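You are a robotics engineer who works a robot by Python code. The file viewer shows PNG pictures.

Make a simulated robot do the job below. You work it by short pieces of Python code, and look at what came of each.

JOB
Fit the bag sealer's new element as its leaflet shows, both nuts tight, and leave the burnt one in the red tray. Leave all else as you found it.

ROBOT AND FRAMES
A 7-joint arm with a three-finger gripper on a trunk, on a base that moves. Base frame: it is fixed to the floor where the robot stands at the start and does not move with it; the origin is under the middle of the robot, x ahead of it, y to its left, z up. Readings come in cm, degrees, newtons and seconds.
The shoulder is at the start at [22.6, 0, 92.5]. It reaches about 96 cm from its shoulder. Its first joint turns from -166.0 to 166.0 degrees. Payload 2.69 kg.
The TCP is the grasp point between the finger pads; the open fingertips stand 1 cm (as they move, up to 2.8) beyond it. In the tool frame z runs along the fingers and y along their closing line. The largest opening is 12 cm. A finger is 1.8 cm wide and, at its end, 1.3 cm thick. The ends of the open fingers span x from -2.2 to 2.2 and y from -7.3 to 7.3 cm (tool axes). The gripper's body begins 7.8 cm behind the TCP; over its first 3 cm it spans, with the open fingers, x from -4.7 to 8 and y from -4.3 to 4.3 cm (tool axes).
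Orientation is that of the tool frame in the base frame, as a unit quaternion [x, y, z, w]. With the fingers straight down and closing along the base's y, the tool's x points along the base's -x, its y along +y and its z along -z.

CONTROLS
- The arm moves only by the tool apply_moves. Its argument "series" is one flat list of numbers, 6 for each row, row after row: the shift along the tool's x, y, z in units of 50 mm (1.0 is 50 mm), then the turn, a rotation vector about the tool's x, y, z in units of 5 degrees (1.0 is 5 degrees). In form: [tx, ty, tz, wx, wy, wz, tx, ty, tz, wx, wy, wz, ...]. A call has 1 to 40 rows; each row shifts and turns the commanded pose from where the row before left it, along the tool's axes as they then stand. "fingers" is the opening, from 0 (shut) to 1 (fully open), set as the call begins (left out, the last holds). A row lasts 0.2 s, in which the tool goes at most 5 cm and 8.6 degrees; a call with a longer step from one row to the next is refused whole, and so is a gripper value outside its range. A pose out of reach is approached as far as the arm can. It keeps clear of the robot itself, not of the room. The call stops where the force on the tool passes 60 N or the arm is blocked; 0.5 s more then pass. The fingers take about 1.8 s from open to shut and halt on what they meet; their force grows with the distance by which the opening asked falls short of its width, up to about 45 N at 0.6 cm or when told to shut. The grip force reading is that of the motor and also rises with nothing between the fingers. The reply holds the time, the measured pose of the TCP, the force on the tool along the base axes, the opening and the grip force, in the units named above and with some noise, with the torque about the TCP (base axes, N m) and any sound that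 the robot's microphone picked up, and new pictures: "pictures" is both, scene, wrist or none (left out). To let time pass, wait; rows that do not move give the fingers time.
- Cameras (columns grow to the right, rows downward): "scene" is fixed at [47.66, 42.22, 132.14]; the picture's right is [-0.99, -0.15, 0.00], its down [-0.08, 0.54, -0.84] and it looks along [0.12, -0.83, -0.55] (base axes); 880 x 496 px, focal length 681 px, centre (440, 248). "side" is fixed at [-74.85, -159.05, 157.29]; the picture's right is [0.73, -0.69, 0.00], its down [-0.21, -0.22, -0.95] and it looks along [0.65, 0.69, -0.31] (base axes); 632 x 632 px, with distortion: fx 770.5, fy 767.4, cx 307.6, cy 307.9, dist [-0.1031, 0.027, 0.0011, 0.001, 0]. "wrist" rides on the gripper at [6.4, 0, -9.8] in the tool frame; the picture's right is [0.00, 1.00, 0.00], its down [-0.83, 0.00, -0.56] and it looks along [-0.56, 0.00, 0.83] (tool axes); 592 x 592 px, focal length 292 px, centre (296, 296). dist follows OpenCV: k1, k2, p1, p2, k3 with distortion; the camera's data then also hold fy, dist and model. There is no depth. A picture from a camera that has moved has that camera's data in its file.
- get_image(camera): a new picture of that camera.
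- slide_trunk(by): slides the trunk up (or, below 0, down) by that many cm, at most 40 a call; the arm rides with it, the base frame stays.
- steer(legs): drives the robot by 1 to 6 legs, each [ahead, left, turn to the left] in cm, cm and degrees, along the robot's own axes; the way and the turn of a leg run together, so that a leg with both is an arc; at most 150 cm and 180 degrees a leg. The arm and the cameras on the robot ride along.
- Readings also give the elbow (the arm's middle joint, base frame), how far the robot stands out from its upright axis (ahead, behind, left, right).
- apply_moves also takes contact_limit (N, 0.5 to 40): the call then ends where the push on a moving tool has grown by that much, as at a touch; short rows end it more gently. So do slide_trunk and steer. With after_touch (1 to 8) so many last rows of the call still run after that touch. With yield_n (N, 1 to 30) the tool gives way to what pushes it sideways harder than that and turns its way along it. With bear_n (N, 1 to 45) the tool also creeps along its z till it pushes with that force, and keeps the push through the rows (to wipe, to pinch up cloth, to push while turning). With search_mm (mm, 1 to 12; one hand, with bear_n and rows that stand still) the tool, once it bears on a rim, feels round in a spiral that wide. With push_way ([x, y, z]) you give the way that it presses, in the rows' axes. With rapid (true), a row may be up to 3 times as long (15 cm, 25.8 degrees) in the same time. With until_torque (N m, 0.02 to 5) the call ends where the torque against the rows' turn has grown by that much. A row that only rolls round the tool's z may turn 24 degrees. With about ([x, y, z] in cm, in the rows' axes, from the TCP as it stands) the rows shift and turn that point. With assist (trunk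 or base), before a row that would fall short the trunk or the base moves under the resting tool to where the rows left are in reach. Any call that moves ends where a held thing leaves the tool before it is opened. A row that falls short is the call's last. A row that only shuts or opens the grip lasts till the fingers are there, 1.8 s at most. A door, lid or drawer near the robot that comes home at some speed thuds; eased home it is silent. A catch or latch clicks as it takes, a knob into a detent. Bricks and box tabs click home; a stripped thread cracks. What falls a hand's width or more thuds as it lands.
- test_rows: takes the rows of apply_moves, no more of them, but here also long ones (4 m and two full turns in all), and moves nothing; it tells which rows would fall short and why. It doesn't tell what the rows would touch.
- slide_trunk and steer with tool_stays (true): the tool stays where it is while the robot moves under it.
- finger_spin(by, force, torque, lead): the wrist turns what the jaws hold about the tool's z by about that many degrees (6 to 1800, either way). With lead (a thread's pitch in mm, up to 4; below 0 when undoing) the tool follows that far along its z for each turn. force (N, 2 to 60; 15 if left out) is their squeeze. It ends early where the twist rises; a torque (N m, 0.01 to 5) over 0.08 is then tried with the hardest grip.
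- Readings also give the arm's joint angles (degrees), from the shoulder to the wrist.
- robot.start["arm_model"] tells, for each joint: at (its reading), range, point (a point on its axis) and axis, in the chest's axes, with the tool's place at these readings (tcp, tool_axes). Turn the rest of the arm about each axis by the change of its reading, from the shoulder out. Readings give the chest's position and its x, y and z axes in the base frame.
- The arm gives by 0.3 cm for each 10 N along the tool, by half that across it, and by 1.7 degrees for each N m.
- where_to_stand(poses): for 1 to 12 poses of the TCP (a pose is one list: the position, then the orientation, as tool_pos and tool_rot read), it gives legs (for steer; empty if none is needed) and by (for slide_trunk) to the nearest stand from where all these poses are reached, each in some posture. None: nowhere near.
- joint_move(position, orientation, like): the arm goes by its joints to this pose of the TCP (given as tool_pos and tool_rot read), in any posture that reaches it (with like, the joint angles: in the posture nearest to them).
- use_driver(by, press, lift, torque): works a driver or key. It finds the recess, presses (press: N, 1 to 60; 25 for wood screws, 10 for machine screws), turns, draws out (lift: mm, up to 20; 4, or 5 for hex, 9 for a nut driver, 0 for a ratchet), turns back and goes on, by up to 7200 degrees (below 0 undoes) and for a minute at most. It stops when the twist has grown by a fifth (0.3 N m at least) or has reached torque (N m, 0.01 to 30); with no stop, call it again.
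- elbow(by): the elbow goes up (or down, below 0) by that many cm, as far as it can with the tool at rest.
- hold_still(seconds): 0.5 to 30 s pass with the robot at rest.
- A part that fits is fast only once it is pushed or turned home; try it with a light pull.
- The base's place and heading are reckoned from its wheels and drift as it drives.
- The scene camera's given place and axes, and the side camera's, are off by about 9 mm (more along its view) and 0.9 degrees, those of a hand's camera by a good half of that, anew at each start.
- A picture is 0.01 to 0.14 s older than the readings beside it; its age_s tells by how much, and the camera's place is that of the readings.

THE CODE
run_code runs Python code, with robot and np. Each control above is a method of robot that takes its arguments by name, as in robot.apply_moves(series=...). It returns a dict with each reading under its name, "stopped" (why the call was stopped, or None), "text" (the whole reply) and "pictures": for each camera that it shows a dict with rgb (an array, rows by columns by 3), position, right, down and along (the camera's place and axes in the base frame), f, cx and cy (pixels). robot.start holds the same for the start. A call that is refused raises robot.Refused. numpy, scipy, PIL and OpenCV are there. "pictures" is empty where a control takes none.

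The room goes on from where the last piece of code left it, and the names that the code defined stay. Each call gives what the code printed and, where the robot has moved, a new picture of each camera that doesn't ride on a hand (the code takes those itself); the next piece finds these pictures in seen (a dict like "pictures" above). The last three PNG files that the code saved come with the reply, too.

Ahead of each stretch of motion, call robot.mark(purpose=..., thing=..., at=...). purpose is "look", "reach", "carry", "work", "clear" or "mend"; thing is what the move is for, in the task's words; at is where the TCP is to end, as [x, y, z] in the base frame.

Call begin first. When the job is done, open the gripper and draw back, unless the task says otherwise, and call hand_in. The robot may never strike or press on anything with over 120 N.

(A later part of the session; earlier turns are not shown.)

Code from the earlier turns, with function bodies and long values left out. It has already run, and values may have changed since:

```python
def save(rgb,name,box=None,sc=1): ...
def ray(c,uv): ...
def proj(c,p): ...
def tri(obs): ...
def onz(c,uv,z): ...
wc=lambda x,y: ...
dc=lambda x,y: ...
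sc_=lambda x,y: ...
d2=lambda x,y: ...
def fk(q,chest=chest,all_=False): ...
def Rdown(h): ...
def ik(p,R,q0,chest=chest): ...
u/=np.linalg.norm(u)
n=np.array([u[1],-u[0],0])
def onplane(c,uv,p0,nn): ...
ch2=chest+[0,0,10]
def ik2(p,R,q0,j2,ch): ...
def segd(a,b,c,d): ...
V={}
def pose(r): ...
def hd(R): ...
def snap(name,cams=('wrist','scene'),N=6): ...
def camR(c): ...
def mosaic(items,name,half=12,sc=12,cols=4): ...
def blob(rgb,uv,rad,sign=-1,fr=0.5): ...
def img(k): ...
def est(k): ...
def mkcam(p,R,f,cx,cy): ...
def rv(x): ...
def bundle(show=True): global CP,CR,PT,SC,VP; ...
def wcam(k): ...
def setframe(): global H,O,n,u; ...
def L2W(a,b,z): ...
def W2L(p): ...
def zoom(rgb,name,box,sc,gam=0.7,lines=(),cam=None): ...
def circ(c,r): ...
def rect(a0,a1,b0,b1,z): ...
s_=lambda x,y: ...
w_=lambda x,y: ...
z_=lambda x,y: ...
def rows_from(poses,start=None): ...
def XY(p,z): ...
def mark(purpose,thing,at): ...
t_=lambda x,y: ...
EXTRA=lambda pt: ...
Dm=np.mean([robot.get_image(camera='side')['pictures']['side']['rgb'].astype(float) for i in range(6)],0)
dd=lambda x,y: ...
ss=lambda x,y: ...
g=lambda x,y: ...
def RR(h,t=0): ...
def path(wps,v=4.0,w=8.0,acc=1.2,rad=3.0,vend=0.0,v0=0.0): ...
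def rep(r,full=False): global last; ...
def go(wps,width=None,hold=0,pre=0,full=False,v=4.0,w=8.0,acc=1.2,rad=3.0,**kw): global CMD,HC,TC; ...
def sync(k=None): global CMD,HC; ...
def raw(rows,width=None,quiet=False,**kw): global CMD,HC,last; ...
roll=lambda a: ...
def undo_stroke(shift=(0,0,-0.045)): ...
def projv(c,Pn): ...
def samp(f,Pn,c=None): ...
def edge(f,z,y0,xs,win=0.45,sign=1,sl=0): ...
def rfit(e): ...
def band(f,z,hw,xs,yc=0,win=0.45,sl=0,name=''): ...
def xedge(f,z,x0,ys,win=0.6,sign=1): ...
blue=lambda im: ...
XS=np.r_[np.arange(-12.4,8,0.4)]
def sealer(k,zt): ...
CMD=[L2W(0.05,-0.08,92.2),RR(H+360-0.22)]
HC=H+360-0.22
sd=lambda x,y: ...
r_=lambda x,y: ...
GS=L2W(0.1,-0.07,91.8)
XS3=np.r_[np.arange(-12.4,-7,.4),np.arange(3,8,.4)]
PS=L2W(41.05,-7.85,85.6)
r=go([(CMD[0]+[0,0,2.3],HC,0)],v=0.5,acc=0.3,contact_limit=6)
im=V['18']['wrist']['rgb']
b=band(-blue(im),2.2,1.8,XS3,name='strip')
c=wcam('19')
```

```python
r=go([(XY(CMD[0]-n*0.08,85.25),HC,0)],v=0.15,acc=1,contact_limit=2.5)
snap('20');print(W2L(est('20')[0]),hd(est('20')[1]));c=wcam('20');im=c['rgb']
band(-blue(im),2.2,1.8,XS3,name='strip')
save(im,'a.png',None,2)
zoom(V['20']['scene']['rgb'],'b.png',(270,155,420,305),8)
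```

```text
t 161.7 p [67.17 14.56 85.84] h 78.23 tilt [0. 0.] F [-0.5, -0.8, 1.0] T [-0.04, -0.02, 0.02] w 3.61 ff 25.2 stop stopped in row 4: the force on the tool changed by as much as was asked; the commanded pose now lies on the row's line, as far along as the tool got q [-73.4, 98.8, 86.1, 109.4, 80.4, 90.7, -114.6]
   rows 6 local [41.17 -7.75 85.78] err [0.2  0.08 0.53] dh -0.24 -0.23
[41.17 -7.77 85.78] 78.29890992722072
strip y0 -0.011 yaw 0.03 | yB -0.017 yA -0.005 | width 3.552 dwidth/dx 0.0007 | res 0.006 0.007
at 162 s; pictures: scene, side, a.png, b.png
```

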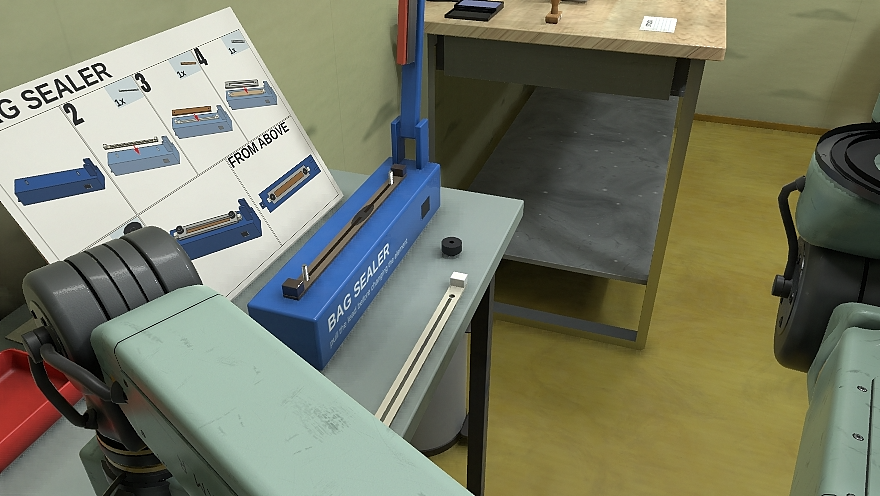

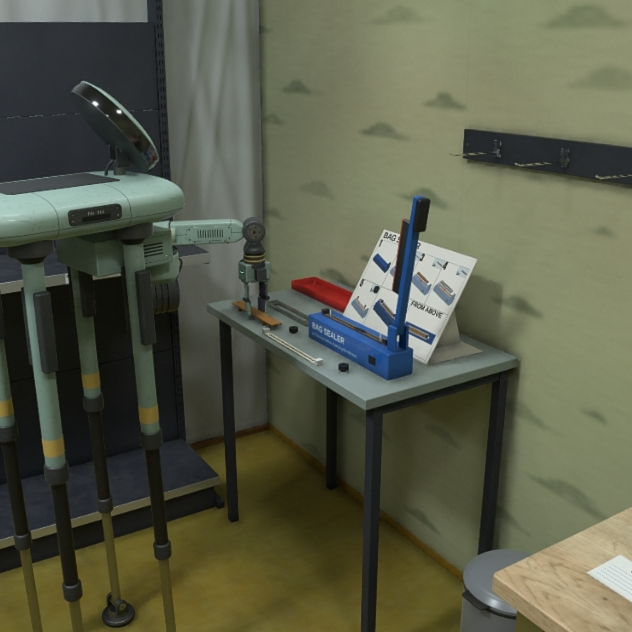

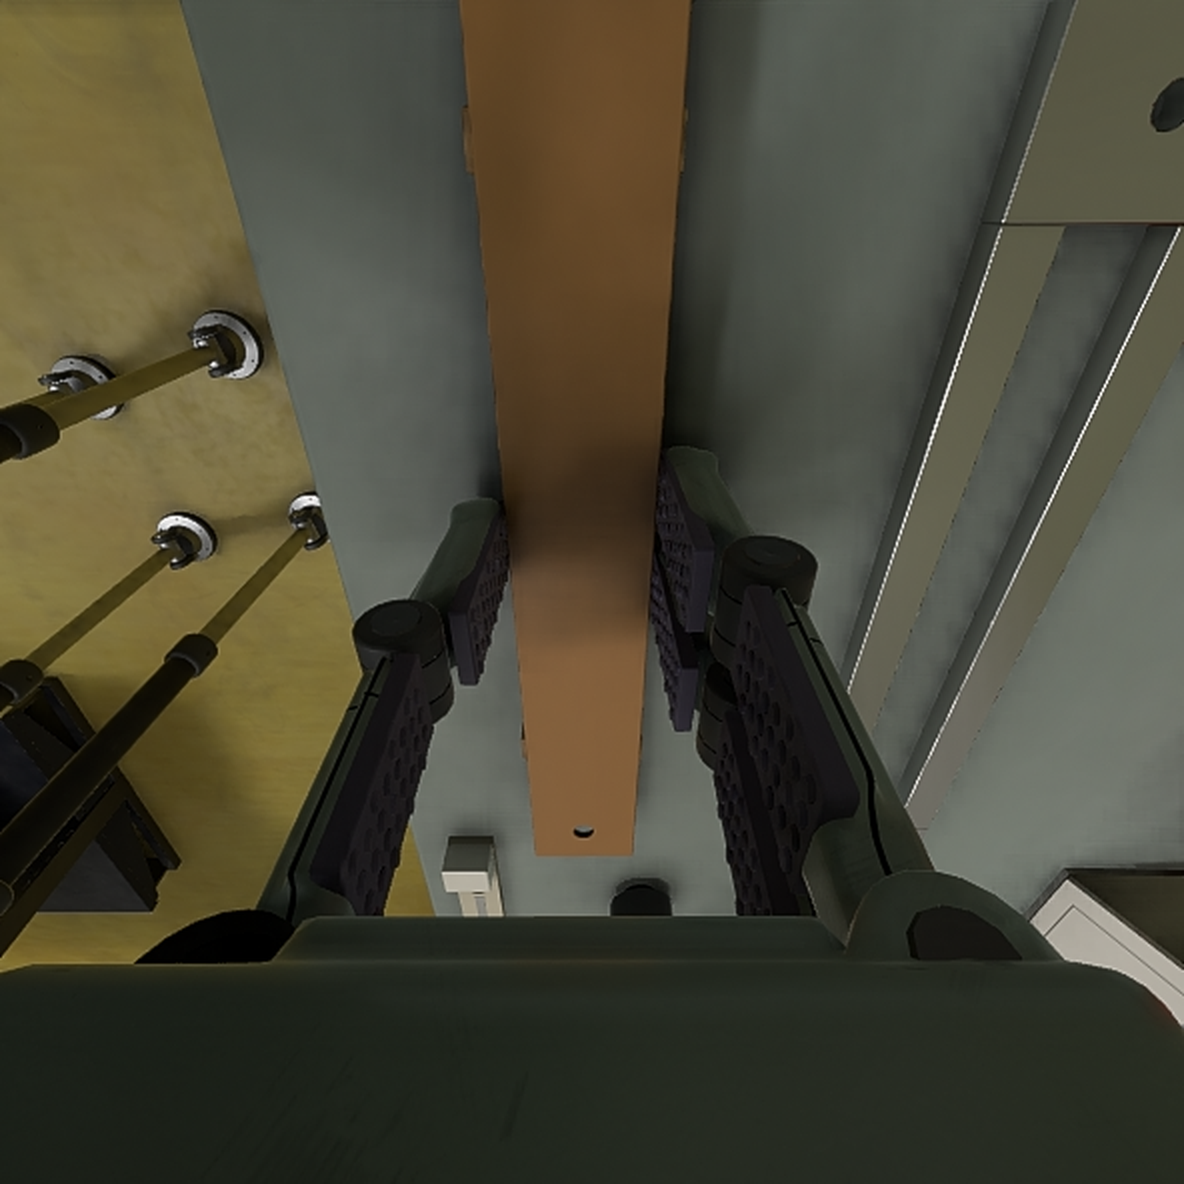

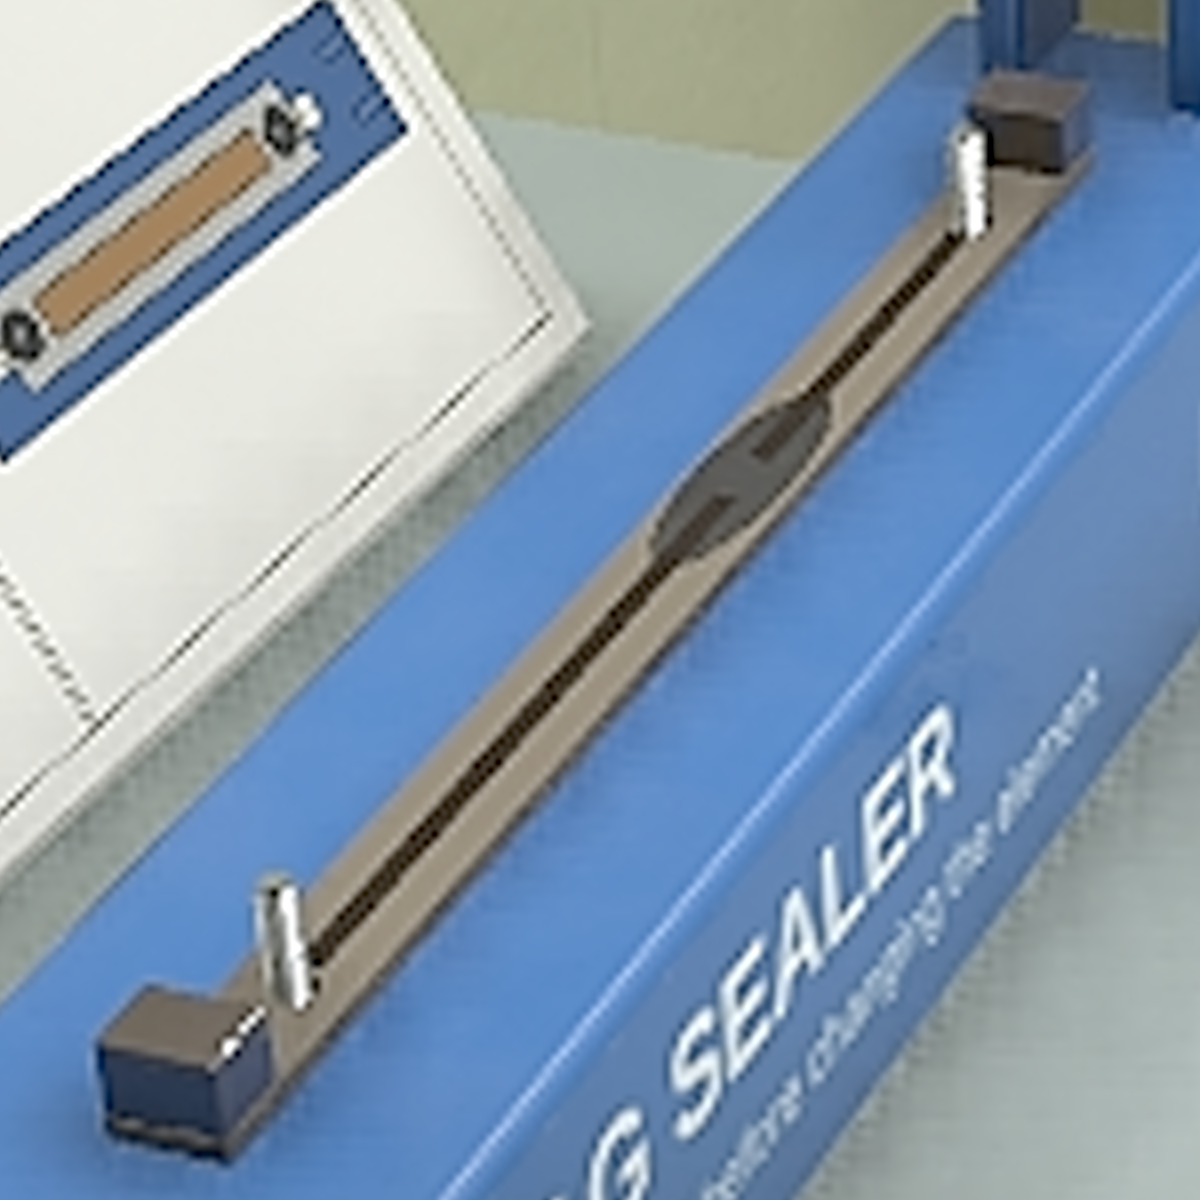

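```python
STRIP_PARK=est('20')[0].copy()
CMD[0]=CMD[0]+np.array([0.1,0.06,0]);HC=H+360-0.22;CMD[1]=RR(HC)
mark('clear','brown cover strip',XY(CMD[0],95))
go([],width=4.8,pre=1)
GE=L2W(0.1,-0.07,91.72)
mark('reach','burnt element',GE)
go([(XY(CMD[0],95.5),HC,0),(XY(GE,95.5),HC,0),(XY(GE,92.4),HC,0)],v=3.5,acc=0.7,rad=3.5,hold=1)
snap('21');print(W2L(est('21')[0]),hd(est('21')[1]));im=V['21']['wrist']['rgb']
XS4=np.arange(-10.6,8,0.4)
be=band(-blue(im),92.4-89.28,0.8,XS4,name='element');sealer('21',92.4)
save(im,'a.png',None,2)
```

```text
t 162.3 p [67.17 14.55 85.83] h 78.23 tilt [0. 0.] F [-0.1, -0.2, 0.1] T [0.01, 0.02, 0.02] w 4.77 ff 0.3 stop None q [-73.4, 98.8, 86.1, 109.5, 80.4, 90.7, -114.6]
    mean force [0.15, 0.02, 0.09]
   rows 1 local [41.13 -7.76 85.77] err [ 0.08 -0.01 -0.01] dh -0.02 -0.11
t 166.8 p [ 66.56 -27.25  92.53] h 78.23 tilt [0. 0.] F [-0.6, 0.8, 0.4] T [-0.03, -0.01, 0.01] w 4.77 ff 0.1 stop None q [-18.4, 111.8, 89.7, 96.0, 68.3, 88.0, -155.5]
   rows 21 local [ 0.11 -0.   92.47] err [0.07 0.   0.07] dh -0.02 -0.04
[ 0.11 -0.04 92.47] 78.27749656797496
element y0 -0.024 yaw 0.04 | yB -0.033 yA -0.016 | width 1.774 dwidth/dx -0.0005 | res 0.004 0.004
sealer y0 -0.024 yaw 0.10 | yB -0.044 yA -0.004 | width 7.630 dwidth/dx 0.0014 | res 0.003 0.004
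   cheek x -16.918
at 167 s; pictures: scene, side, a.png
```

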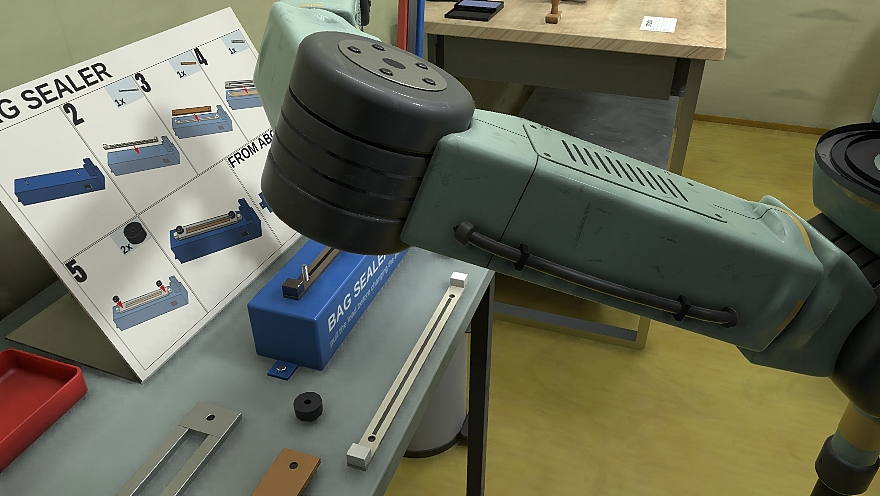

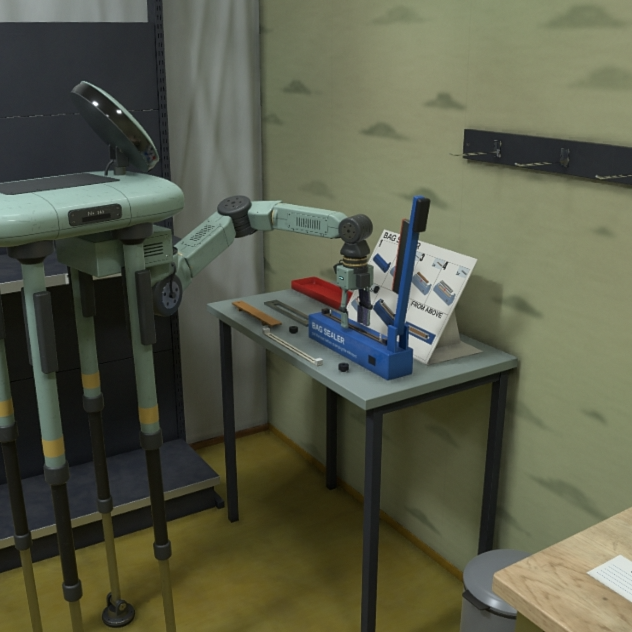

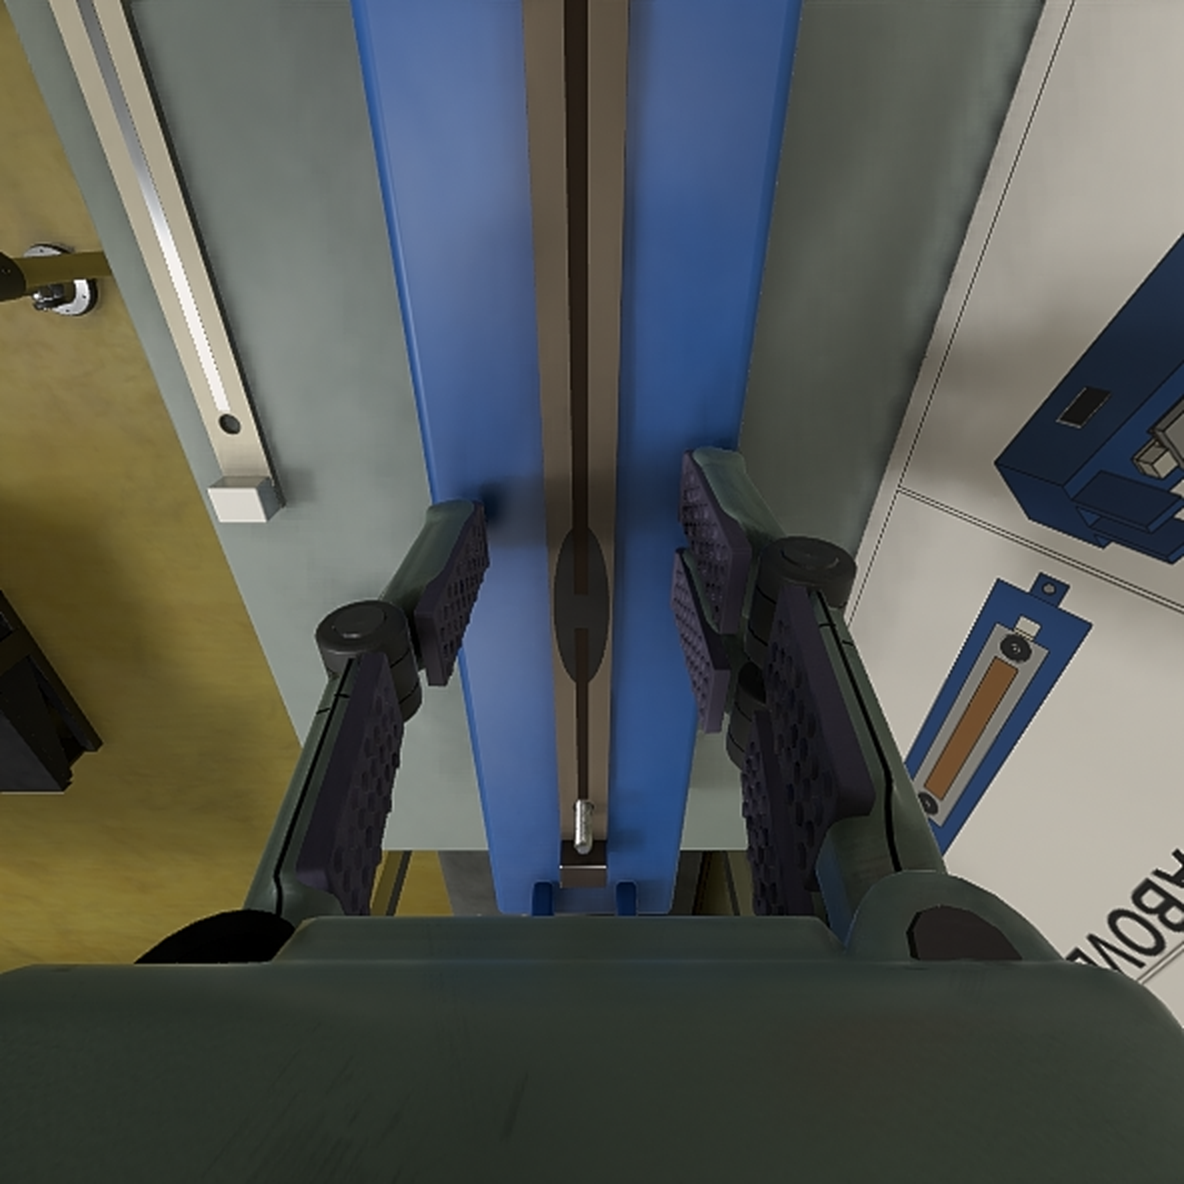

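```python
r=go([(XY(CMD[0],91.4),HC,0)],width=2.5,v=0.15,acc=1,contact_limit=3)
r=go([(CMD[0]-[0,0,0.07],HC,0)],width=1.3,hold=3)
snap('22');print(W2L(est('22')[0]));im=V['22']['wrist']['rgb']
XS5=np.r_[np.arange(-10.6,-7,.3),np.arange(3,8,.4)]
b0=band(-blue(im),2.45,0.9,XS5,name='element');sealer('22',91.7)
PTR=L2W(43.6,20.6,85)
mark('carry','burnt element',PTR)
r=go([(CMD[0]+[0,0,2.6],HC,0)],v=0.5,acc=0.3,contact_limit=8)
snap('23');print(W2L(est('23')[0]));im=V['23']['wrist']['rgb']
b=band(-blue(im),2.45,0.9,XS5,name='element');sealer('23',94.2)
save(im,'a.png',None,2)
zoom(V['22']['wrist']['rgb'],'b.png',(220,370,370,465),8)
zoom(V['23']['scene']['rgb'],'c.png',(270,230,340,305),14)
```

```text
t 168.8 p [ 66.54 -27.21  91.86] h 78.23 tilt [0. 0.] F [1.3, -0.7, 0.0] T [-0.02, 0.02, 0.01] w 2.44 ff 0.1 stop stopped in row 7: the force on the tool changed by as much as was asked; the commanded pose now lies on the row's line, as far along as the tool got q [-18.4, 111.4, 90.3, 96.2, 68.8, 87.5, -155.6]
   rows 7 local [ 0.19  0.05 91.8 ] err [0.14 0.06 0.4 ] dh -0.02 0.08
t 170.1 p [ 66.54 -27.21  91.86] h 78.23 tilt [-0.07  0.09] F [1.1, -0.3, 3.8] T [-0.01, 0.02, 0.03] w 1.81 ff 26.7 stop None q [-18.4, 111.4, 90.3, 96.3, 68.8, 87.4, -155.6]
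    mean force [0.79, -0.1, 2.7]
   rows 4 local [ 0.16  0.03 91.79] err [0.11 0.04 0.06] dh -0.02 -0.02
[ 0.15 -0.01 91.79]
element y0 -0.006 yaw 0.03 | yB -0.012 yA 0.000 | width 1.780 dwidth/dx -0.0007 | res 0.003 0.005
sealer y0 -0.097 yaw 0.09 | yB -0.114 yA -0.080 | width 7.641 dwidth/dx 0.0011 | res 0.003 0.006
   cheek x -17.030
t 171.7 p [ 66.6  -27.19  94.18] h 78.23 tilt [-0.07  0.09] F [-0.2, 0.1, -1.1] T [-0.02, -0.05, 0.02] w 1.81 ff 27.3 stop None q [-18.3, 113.1, 88.7, 94.8, 67.0, 89.3, -154.9]
   rows 7 local [ 0.15  0.06 94.14] err [ 0.14  0.02 -0.19] dh -0.02 0.02
[ 0.13  0.03 94.15]
element y0 -0.007 yaw 0.02 | yB -0.012 yA -0.003 | width 1.776 dwidth/dx -0.0006 | res 0.002 0.005
sealer y0 -0.109 yaw 0.06 | yB -0.121 yA -0.097 | width 7.796 dwidth/dx 0.0013 | res 0.004 0.010
   cheek x -17.413
at 172 s; pictures: scene, side, a.png, b.png, c.png
```

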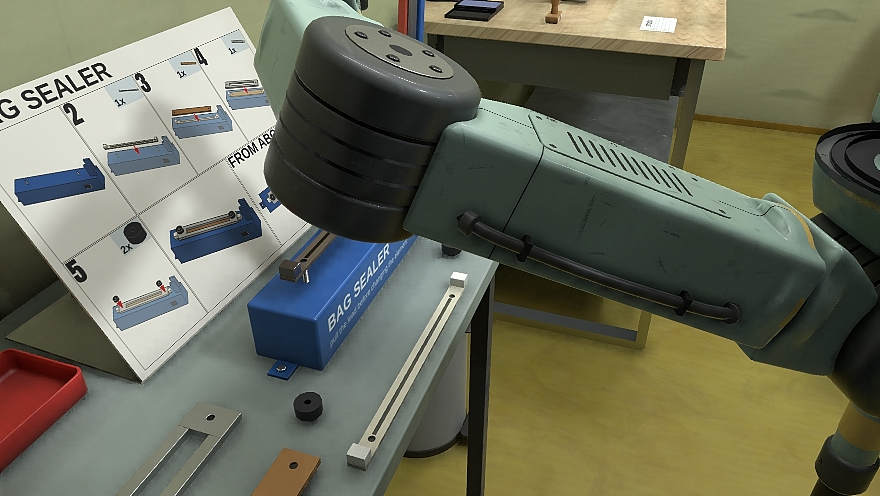

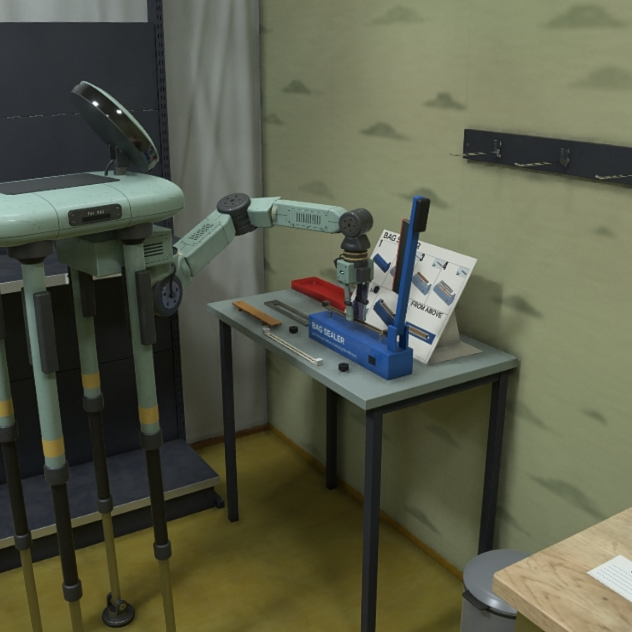

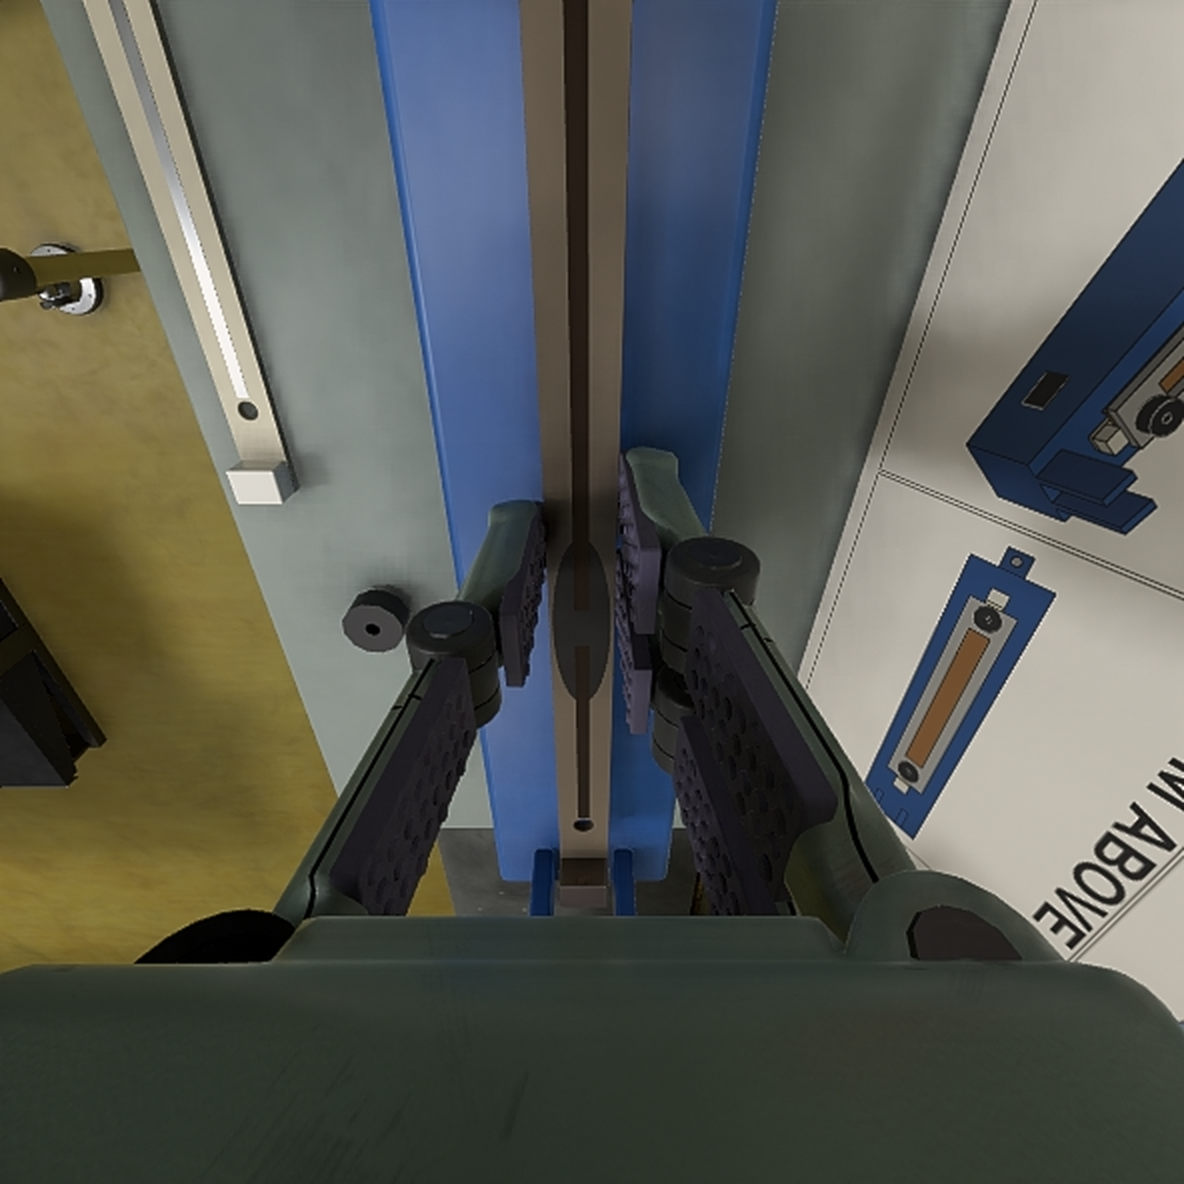

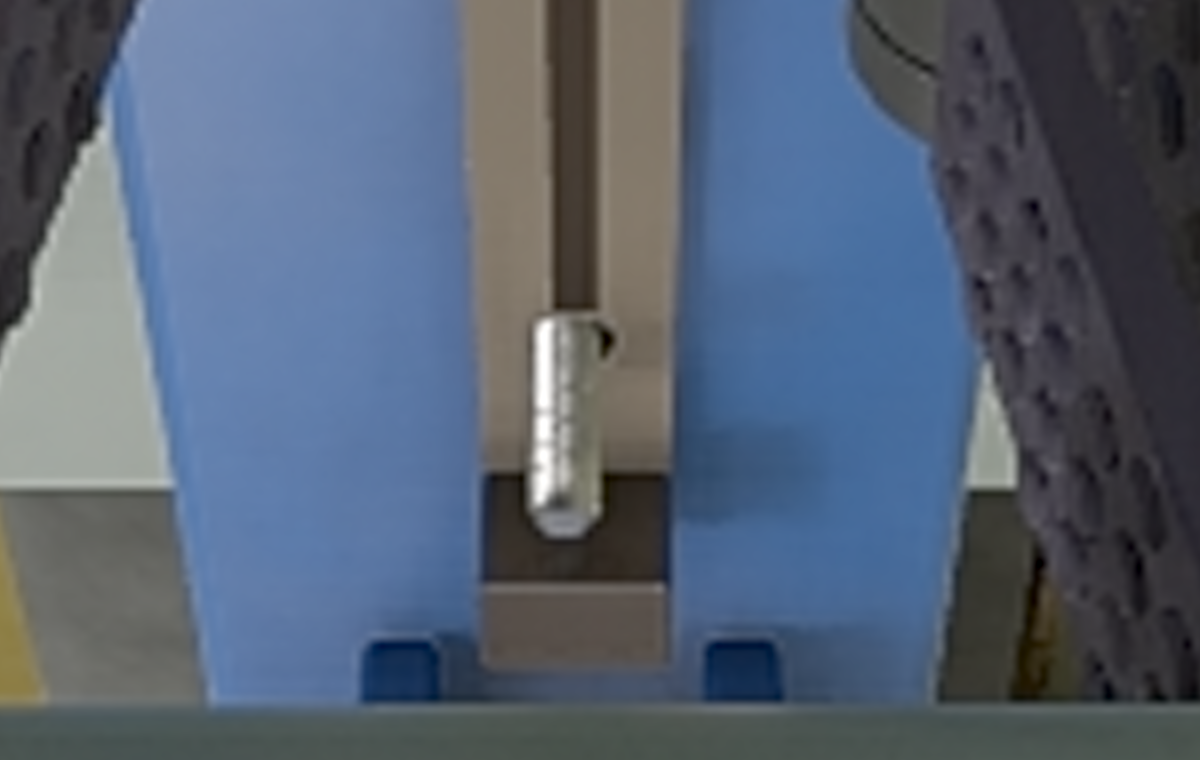

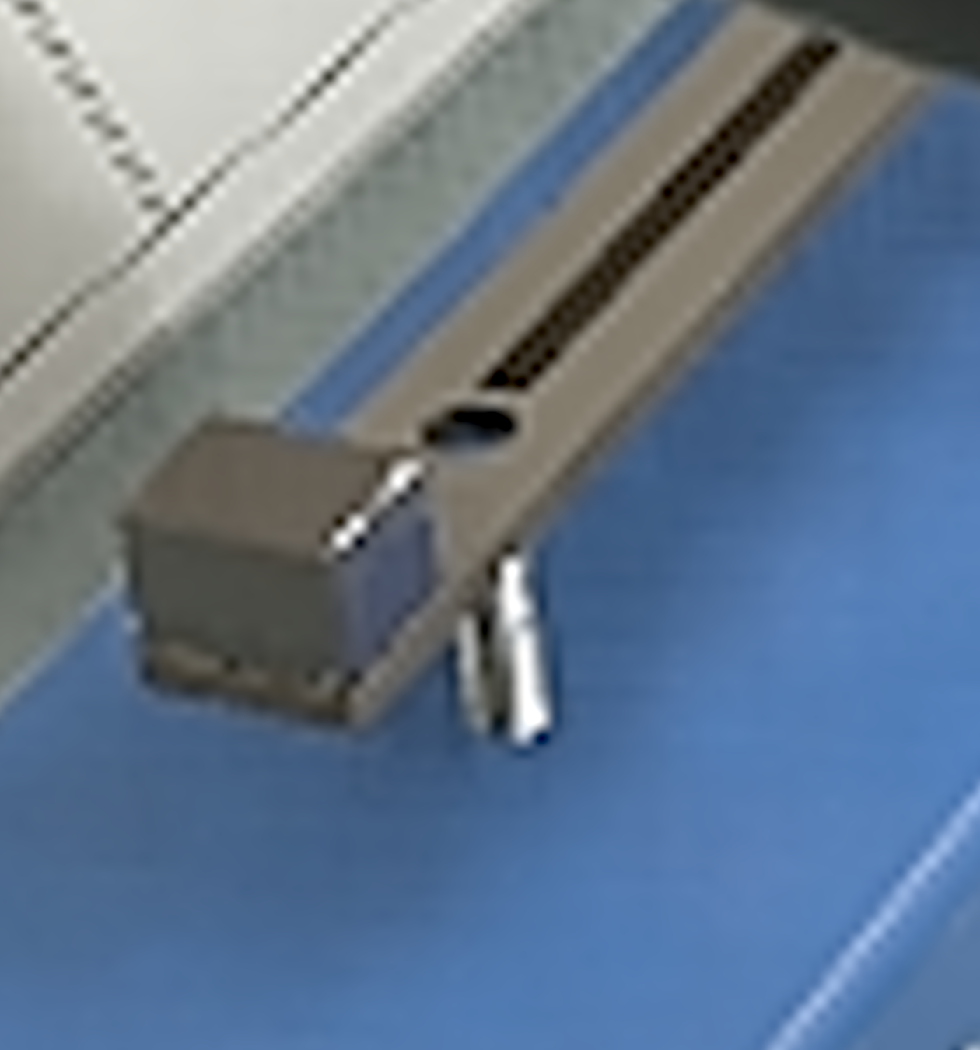

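```python
zoom(V['1']['wrist']['rgb'],'a.png',(500,400,580,470),12)
zoom(Dm,'b.png',(280,265,360,320),12)
TAX=[u.copy()]
def RR(h,t=0): return rv(-TAX[0]*t)@Rdown(h)
PTR=L2W(43.4,20.6,85.3)
wps=[(XY(CMD[0],96.5),HC,0),(L2W(43.4,3,96),HC,3),(XY(PTR,92),HC,9),(XY(PTR,88.2),HC,9)]
ps=path(wps,3.5,8,0.7,4.5)
t=robot.test_rows(series=rows_from(ps));print(t['text'])
for p,R in ps[-9:]:
    print(W2L(p),np.linalg.norm(p-R[:,2]*23.54-np.array([22.6,0,102.5])))
print(ik2(PTR,RR(HC,9),np.array([-40,100,90,50,75,85,-90.]),100,ch2))
```

```text
every row is in reach
[43.14  5.49 95.43] 60.408797757492216
[43.4   8.74 94.7 ] 62.75801499417741
[43.4  12.02 93.95] 65.070125508836
[43.4  15.3  93.21] 67.42857704011627
[43.4  18.19 92.43] 69.52744185974562
[43.4  20.2  91.25] 70.89089446751015
[43.4  20.6  89.65] 70.95028674028929
[43.4 20.6 88.6] 70.80376073690837
[43.4 20.6 88.2] 70.75266102588441
(array([-27.94, 100.  , 104.48,  37.43,  71.94,  80.34, -86.32]), np.float64(3.7304400525341225e-14))
at 172 s; pictures: scene, side, a.png, b.png
```

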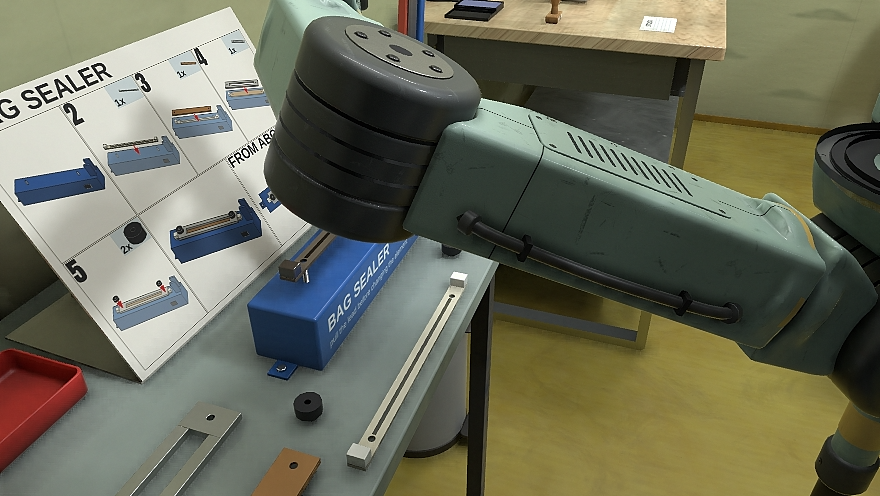

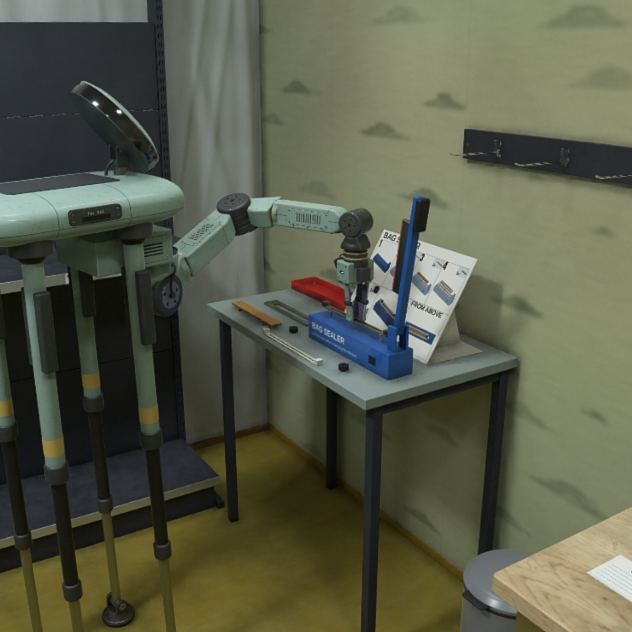

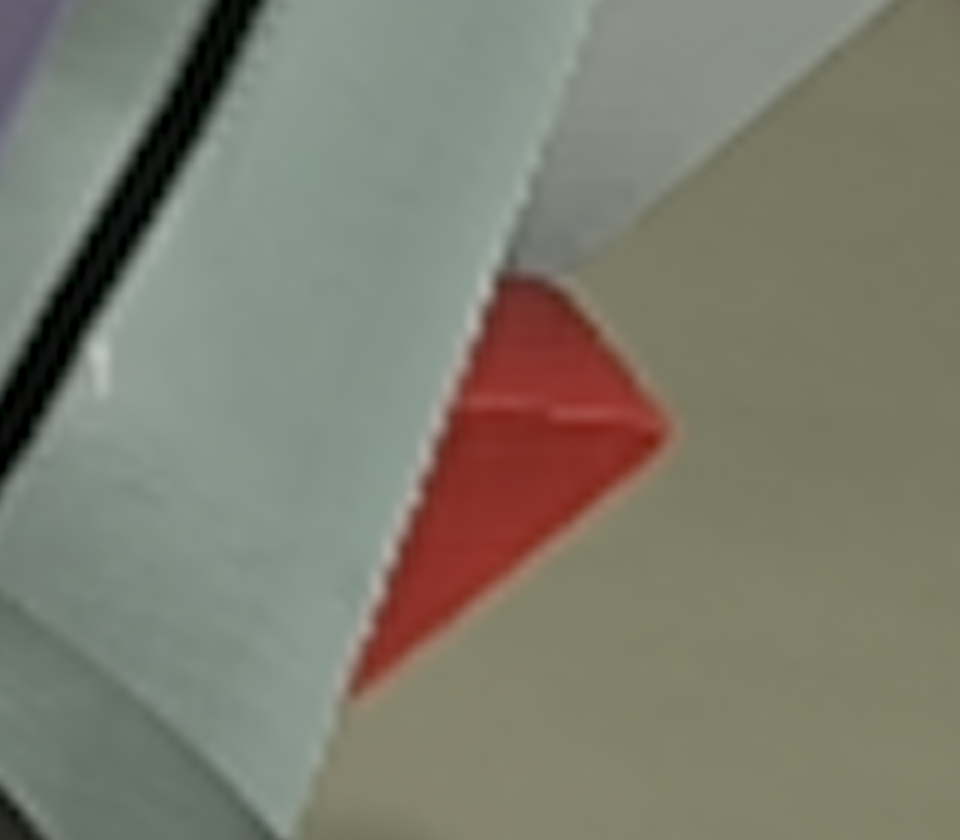

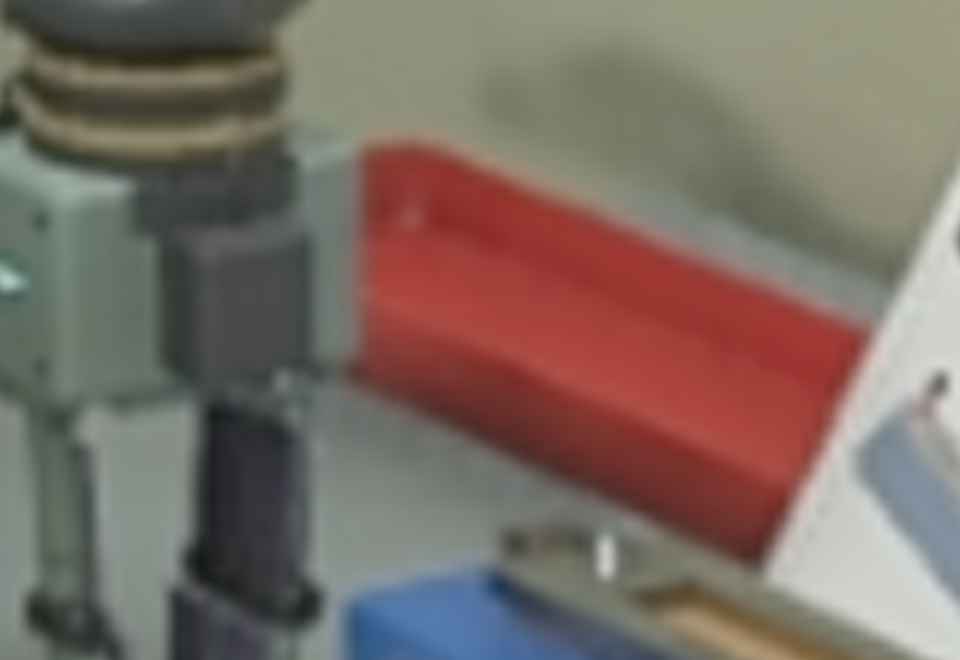

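```python
PTR=L2W(43.8,20.6,85.3)
mark('carry','burnt element',PTR)
go([(XY(CMD[0],96.5),HC,0),(L2W(43.8,3,96),HC,3),(XY(PTR,92),HC,9),(XY(PTR,88.2),HC,9)],v=3.0,acc=0.6,rad=4.5)
snap('24');print(W2L(est('24')[0]));im=V['24']['wrist']['rgb']
save(im,'a.png',None,2)
zoom(robot.get_image(camera='side')['pictures']['side']['rgb'],'b.png',(280,255,370,320),12)
```

```text
t 177.4 p [95.36 11.54 88.25] h 78.37 tilt [0.15 8.83] F [-0.6, 0.5, -0.2] T [0.0, 0.02, -0.01] w 1.81 ff 27.1 stop None q [-27.5, 97.8, 90.9, 34.9, 84.4, 87.0, -85.9]
   rows 27 local [43.82 20.49 88.15] err [-0.1   0.04 -0.05] dh 0.12 0.05
[43.83 20.46 88.13]
at 177 s; pictures: scene, side, a.png, b.png
```

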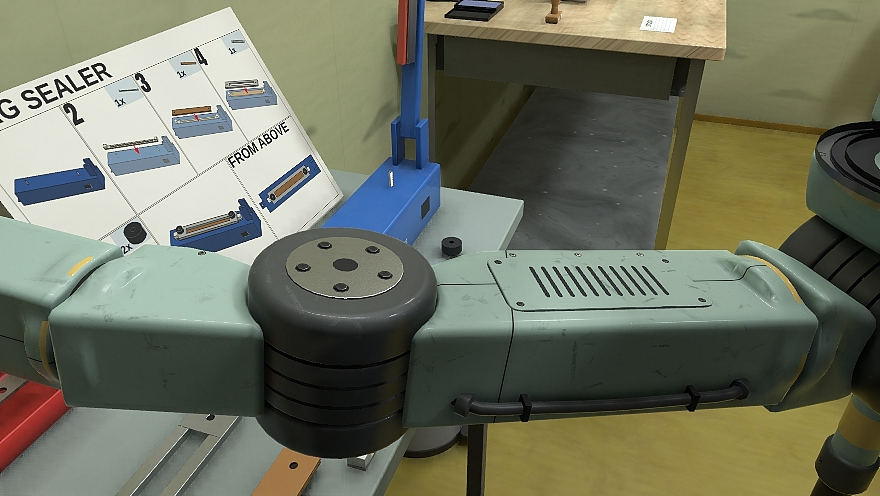

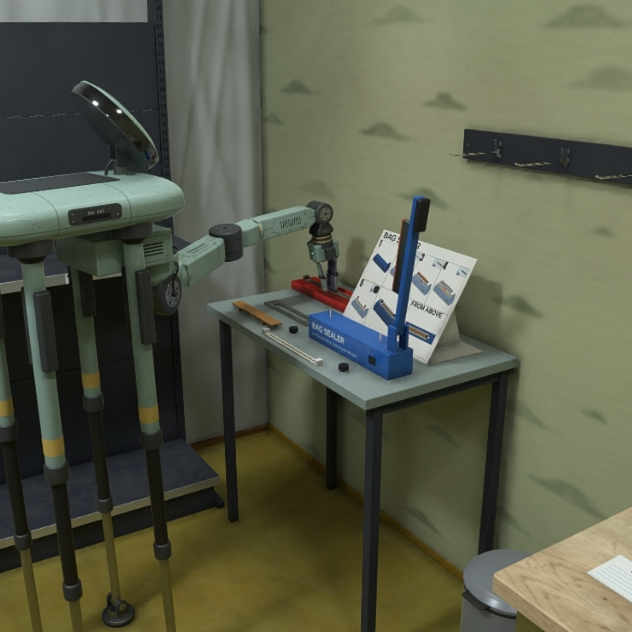

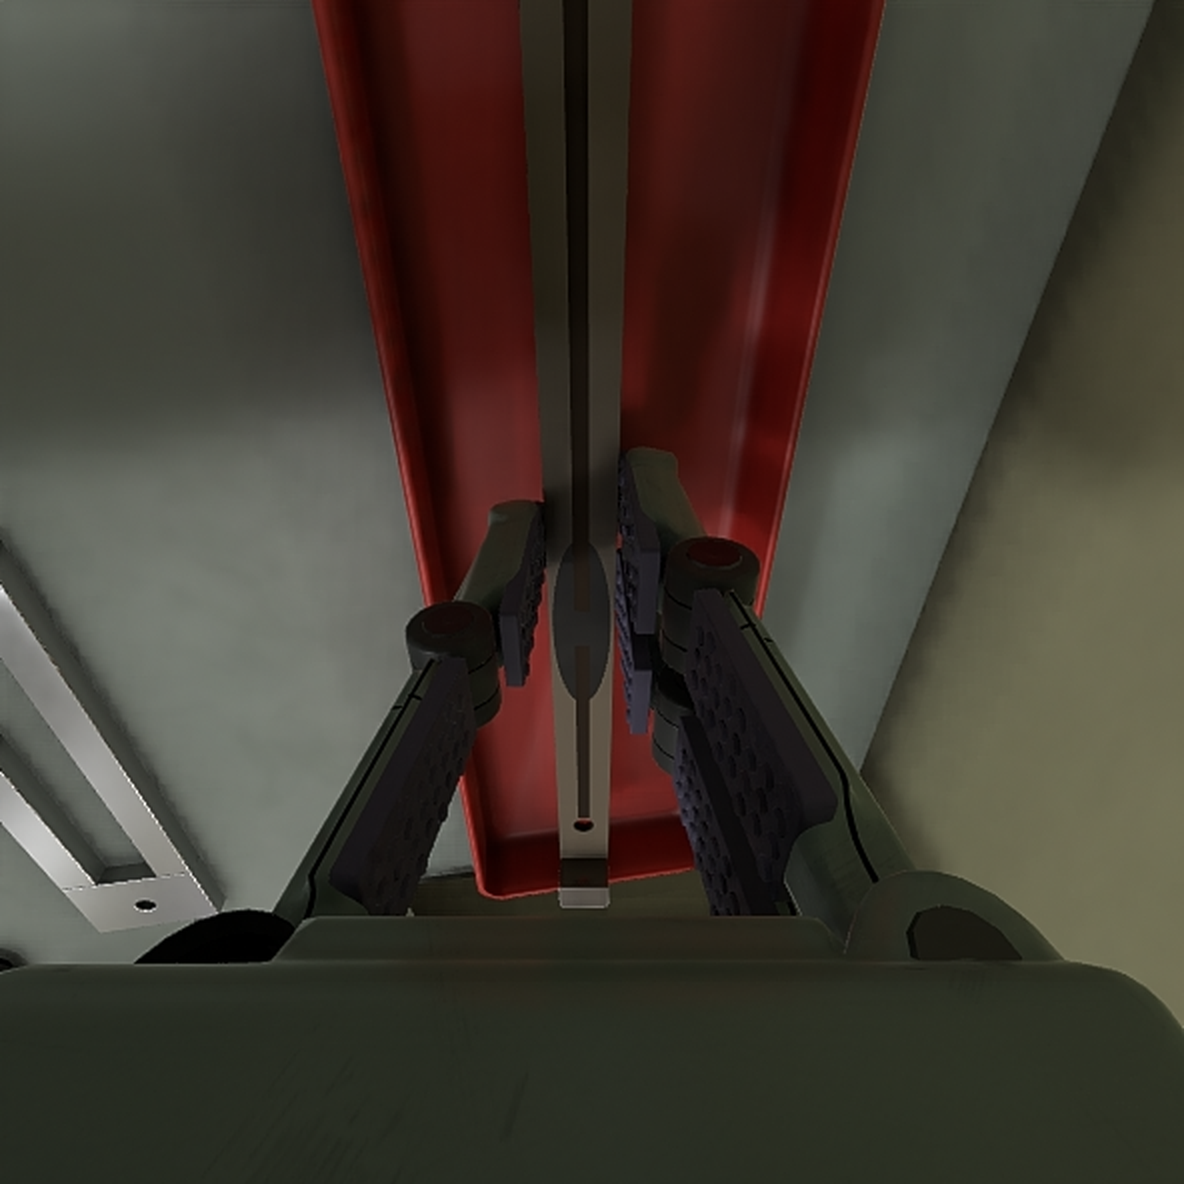

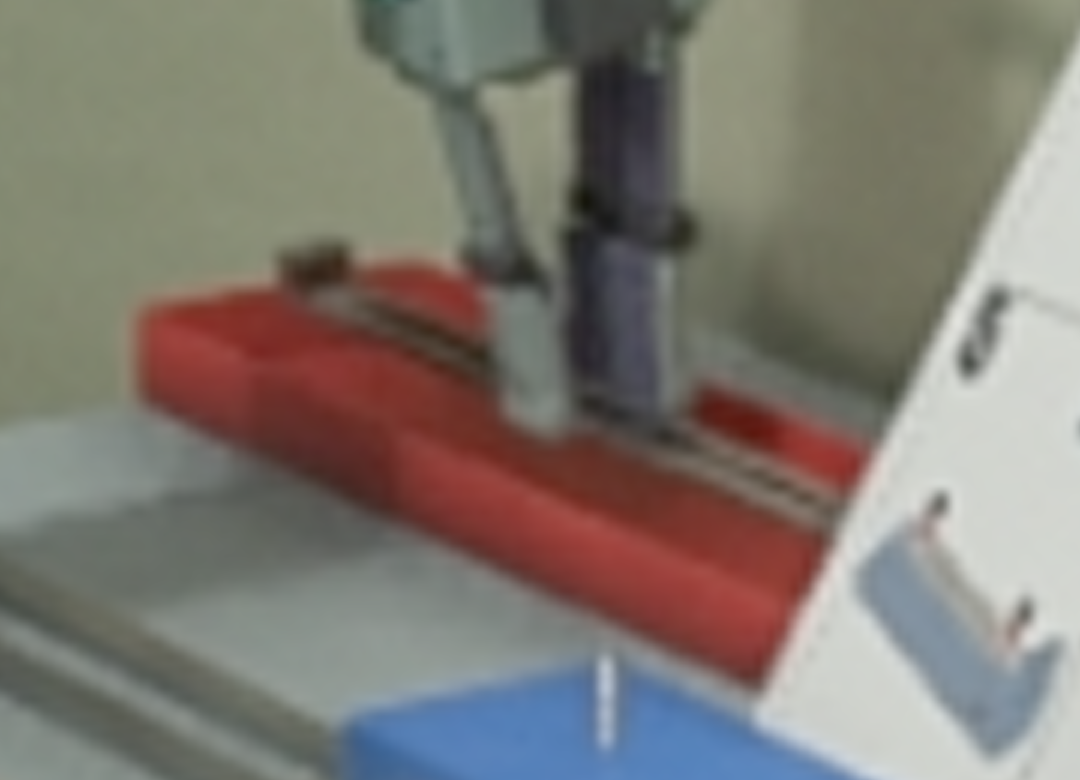

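```python
r=go([(L2W(43.6,20.6,84.7),HC,8)],v=0.3,acc=0.3,contact_limit=3)
snap('25');print(W2L(est('25')[0]));im=V['25']['wrist']['rgb']
zoom(im,'a.png',(0,0,592,592),1.5)
zoom(robot.get_image(camera='side')['pictures']['side']['rgb'],'b.png',(280,255,370,320),10)
```

```text
t 180.3 p [95.47 11.18 85.36] h 78.36 tilt [-0.06  8.37] F [0.2, 0.2, 1.2] T [0.03, 0.01, -0.01] w 1.81 ff 27.3 stop stopped in row 12: the force on the tool changed by as much as was asked; the commanded pose now lies on the row's line, as far along as the tool got q [-27.4, 95.6, 91.6, 35.2, 84.9, 85.3, -86.2]
   rows 13 local [43.57 20.63 85.26] err [ 0.02 -0.04  0.56] dh 0.10 0.08
[43.6  20.59 85.34]
at 180 s; pictures: scene, side, a.png, b.png
```

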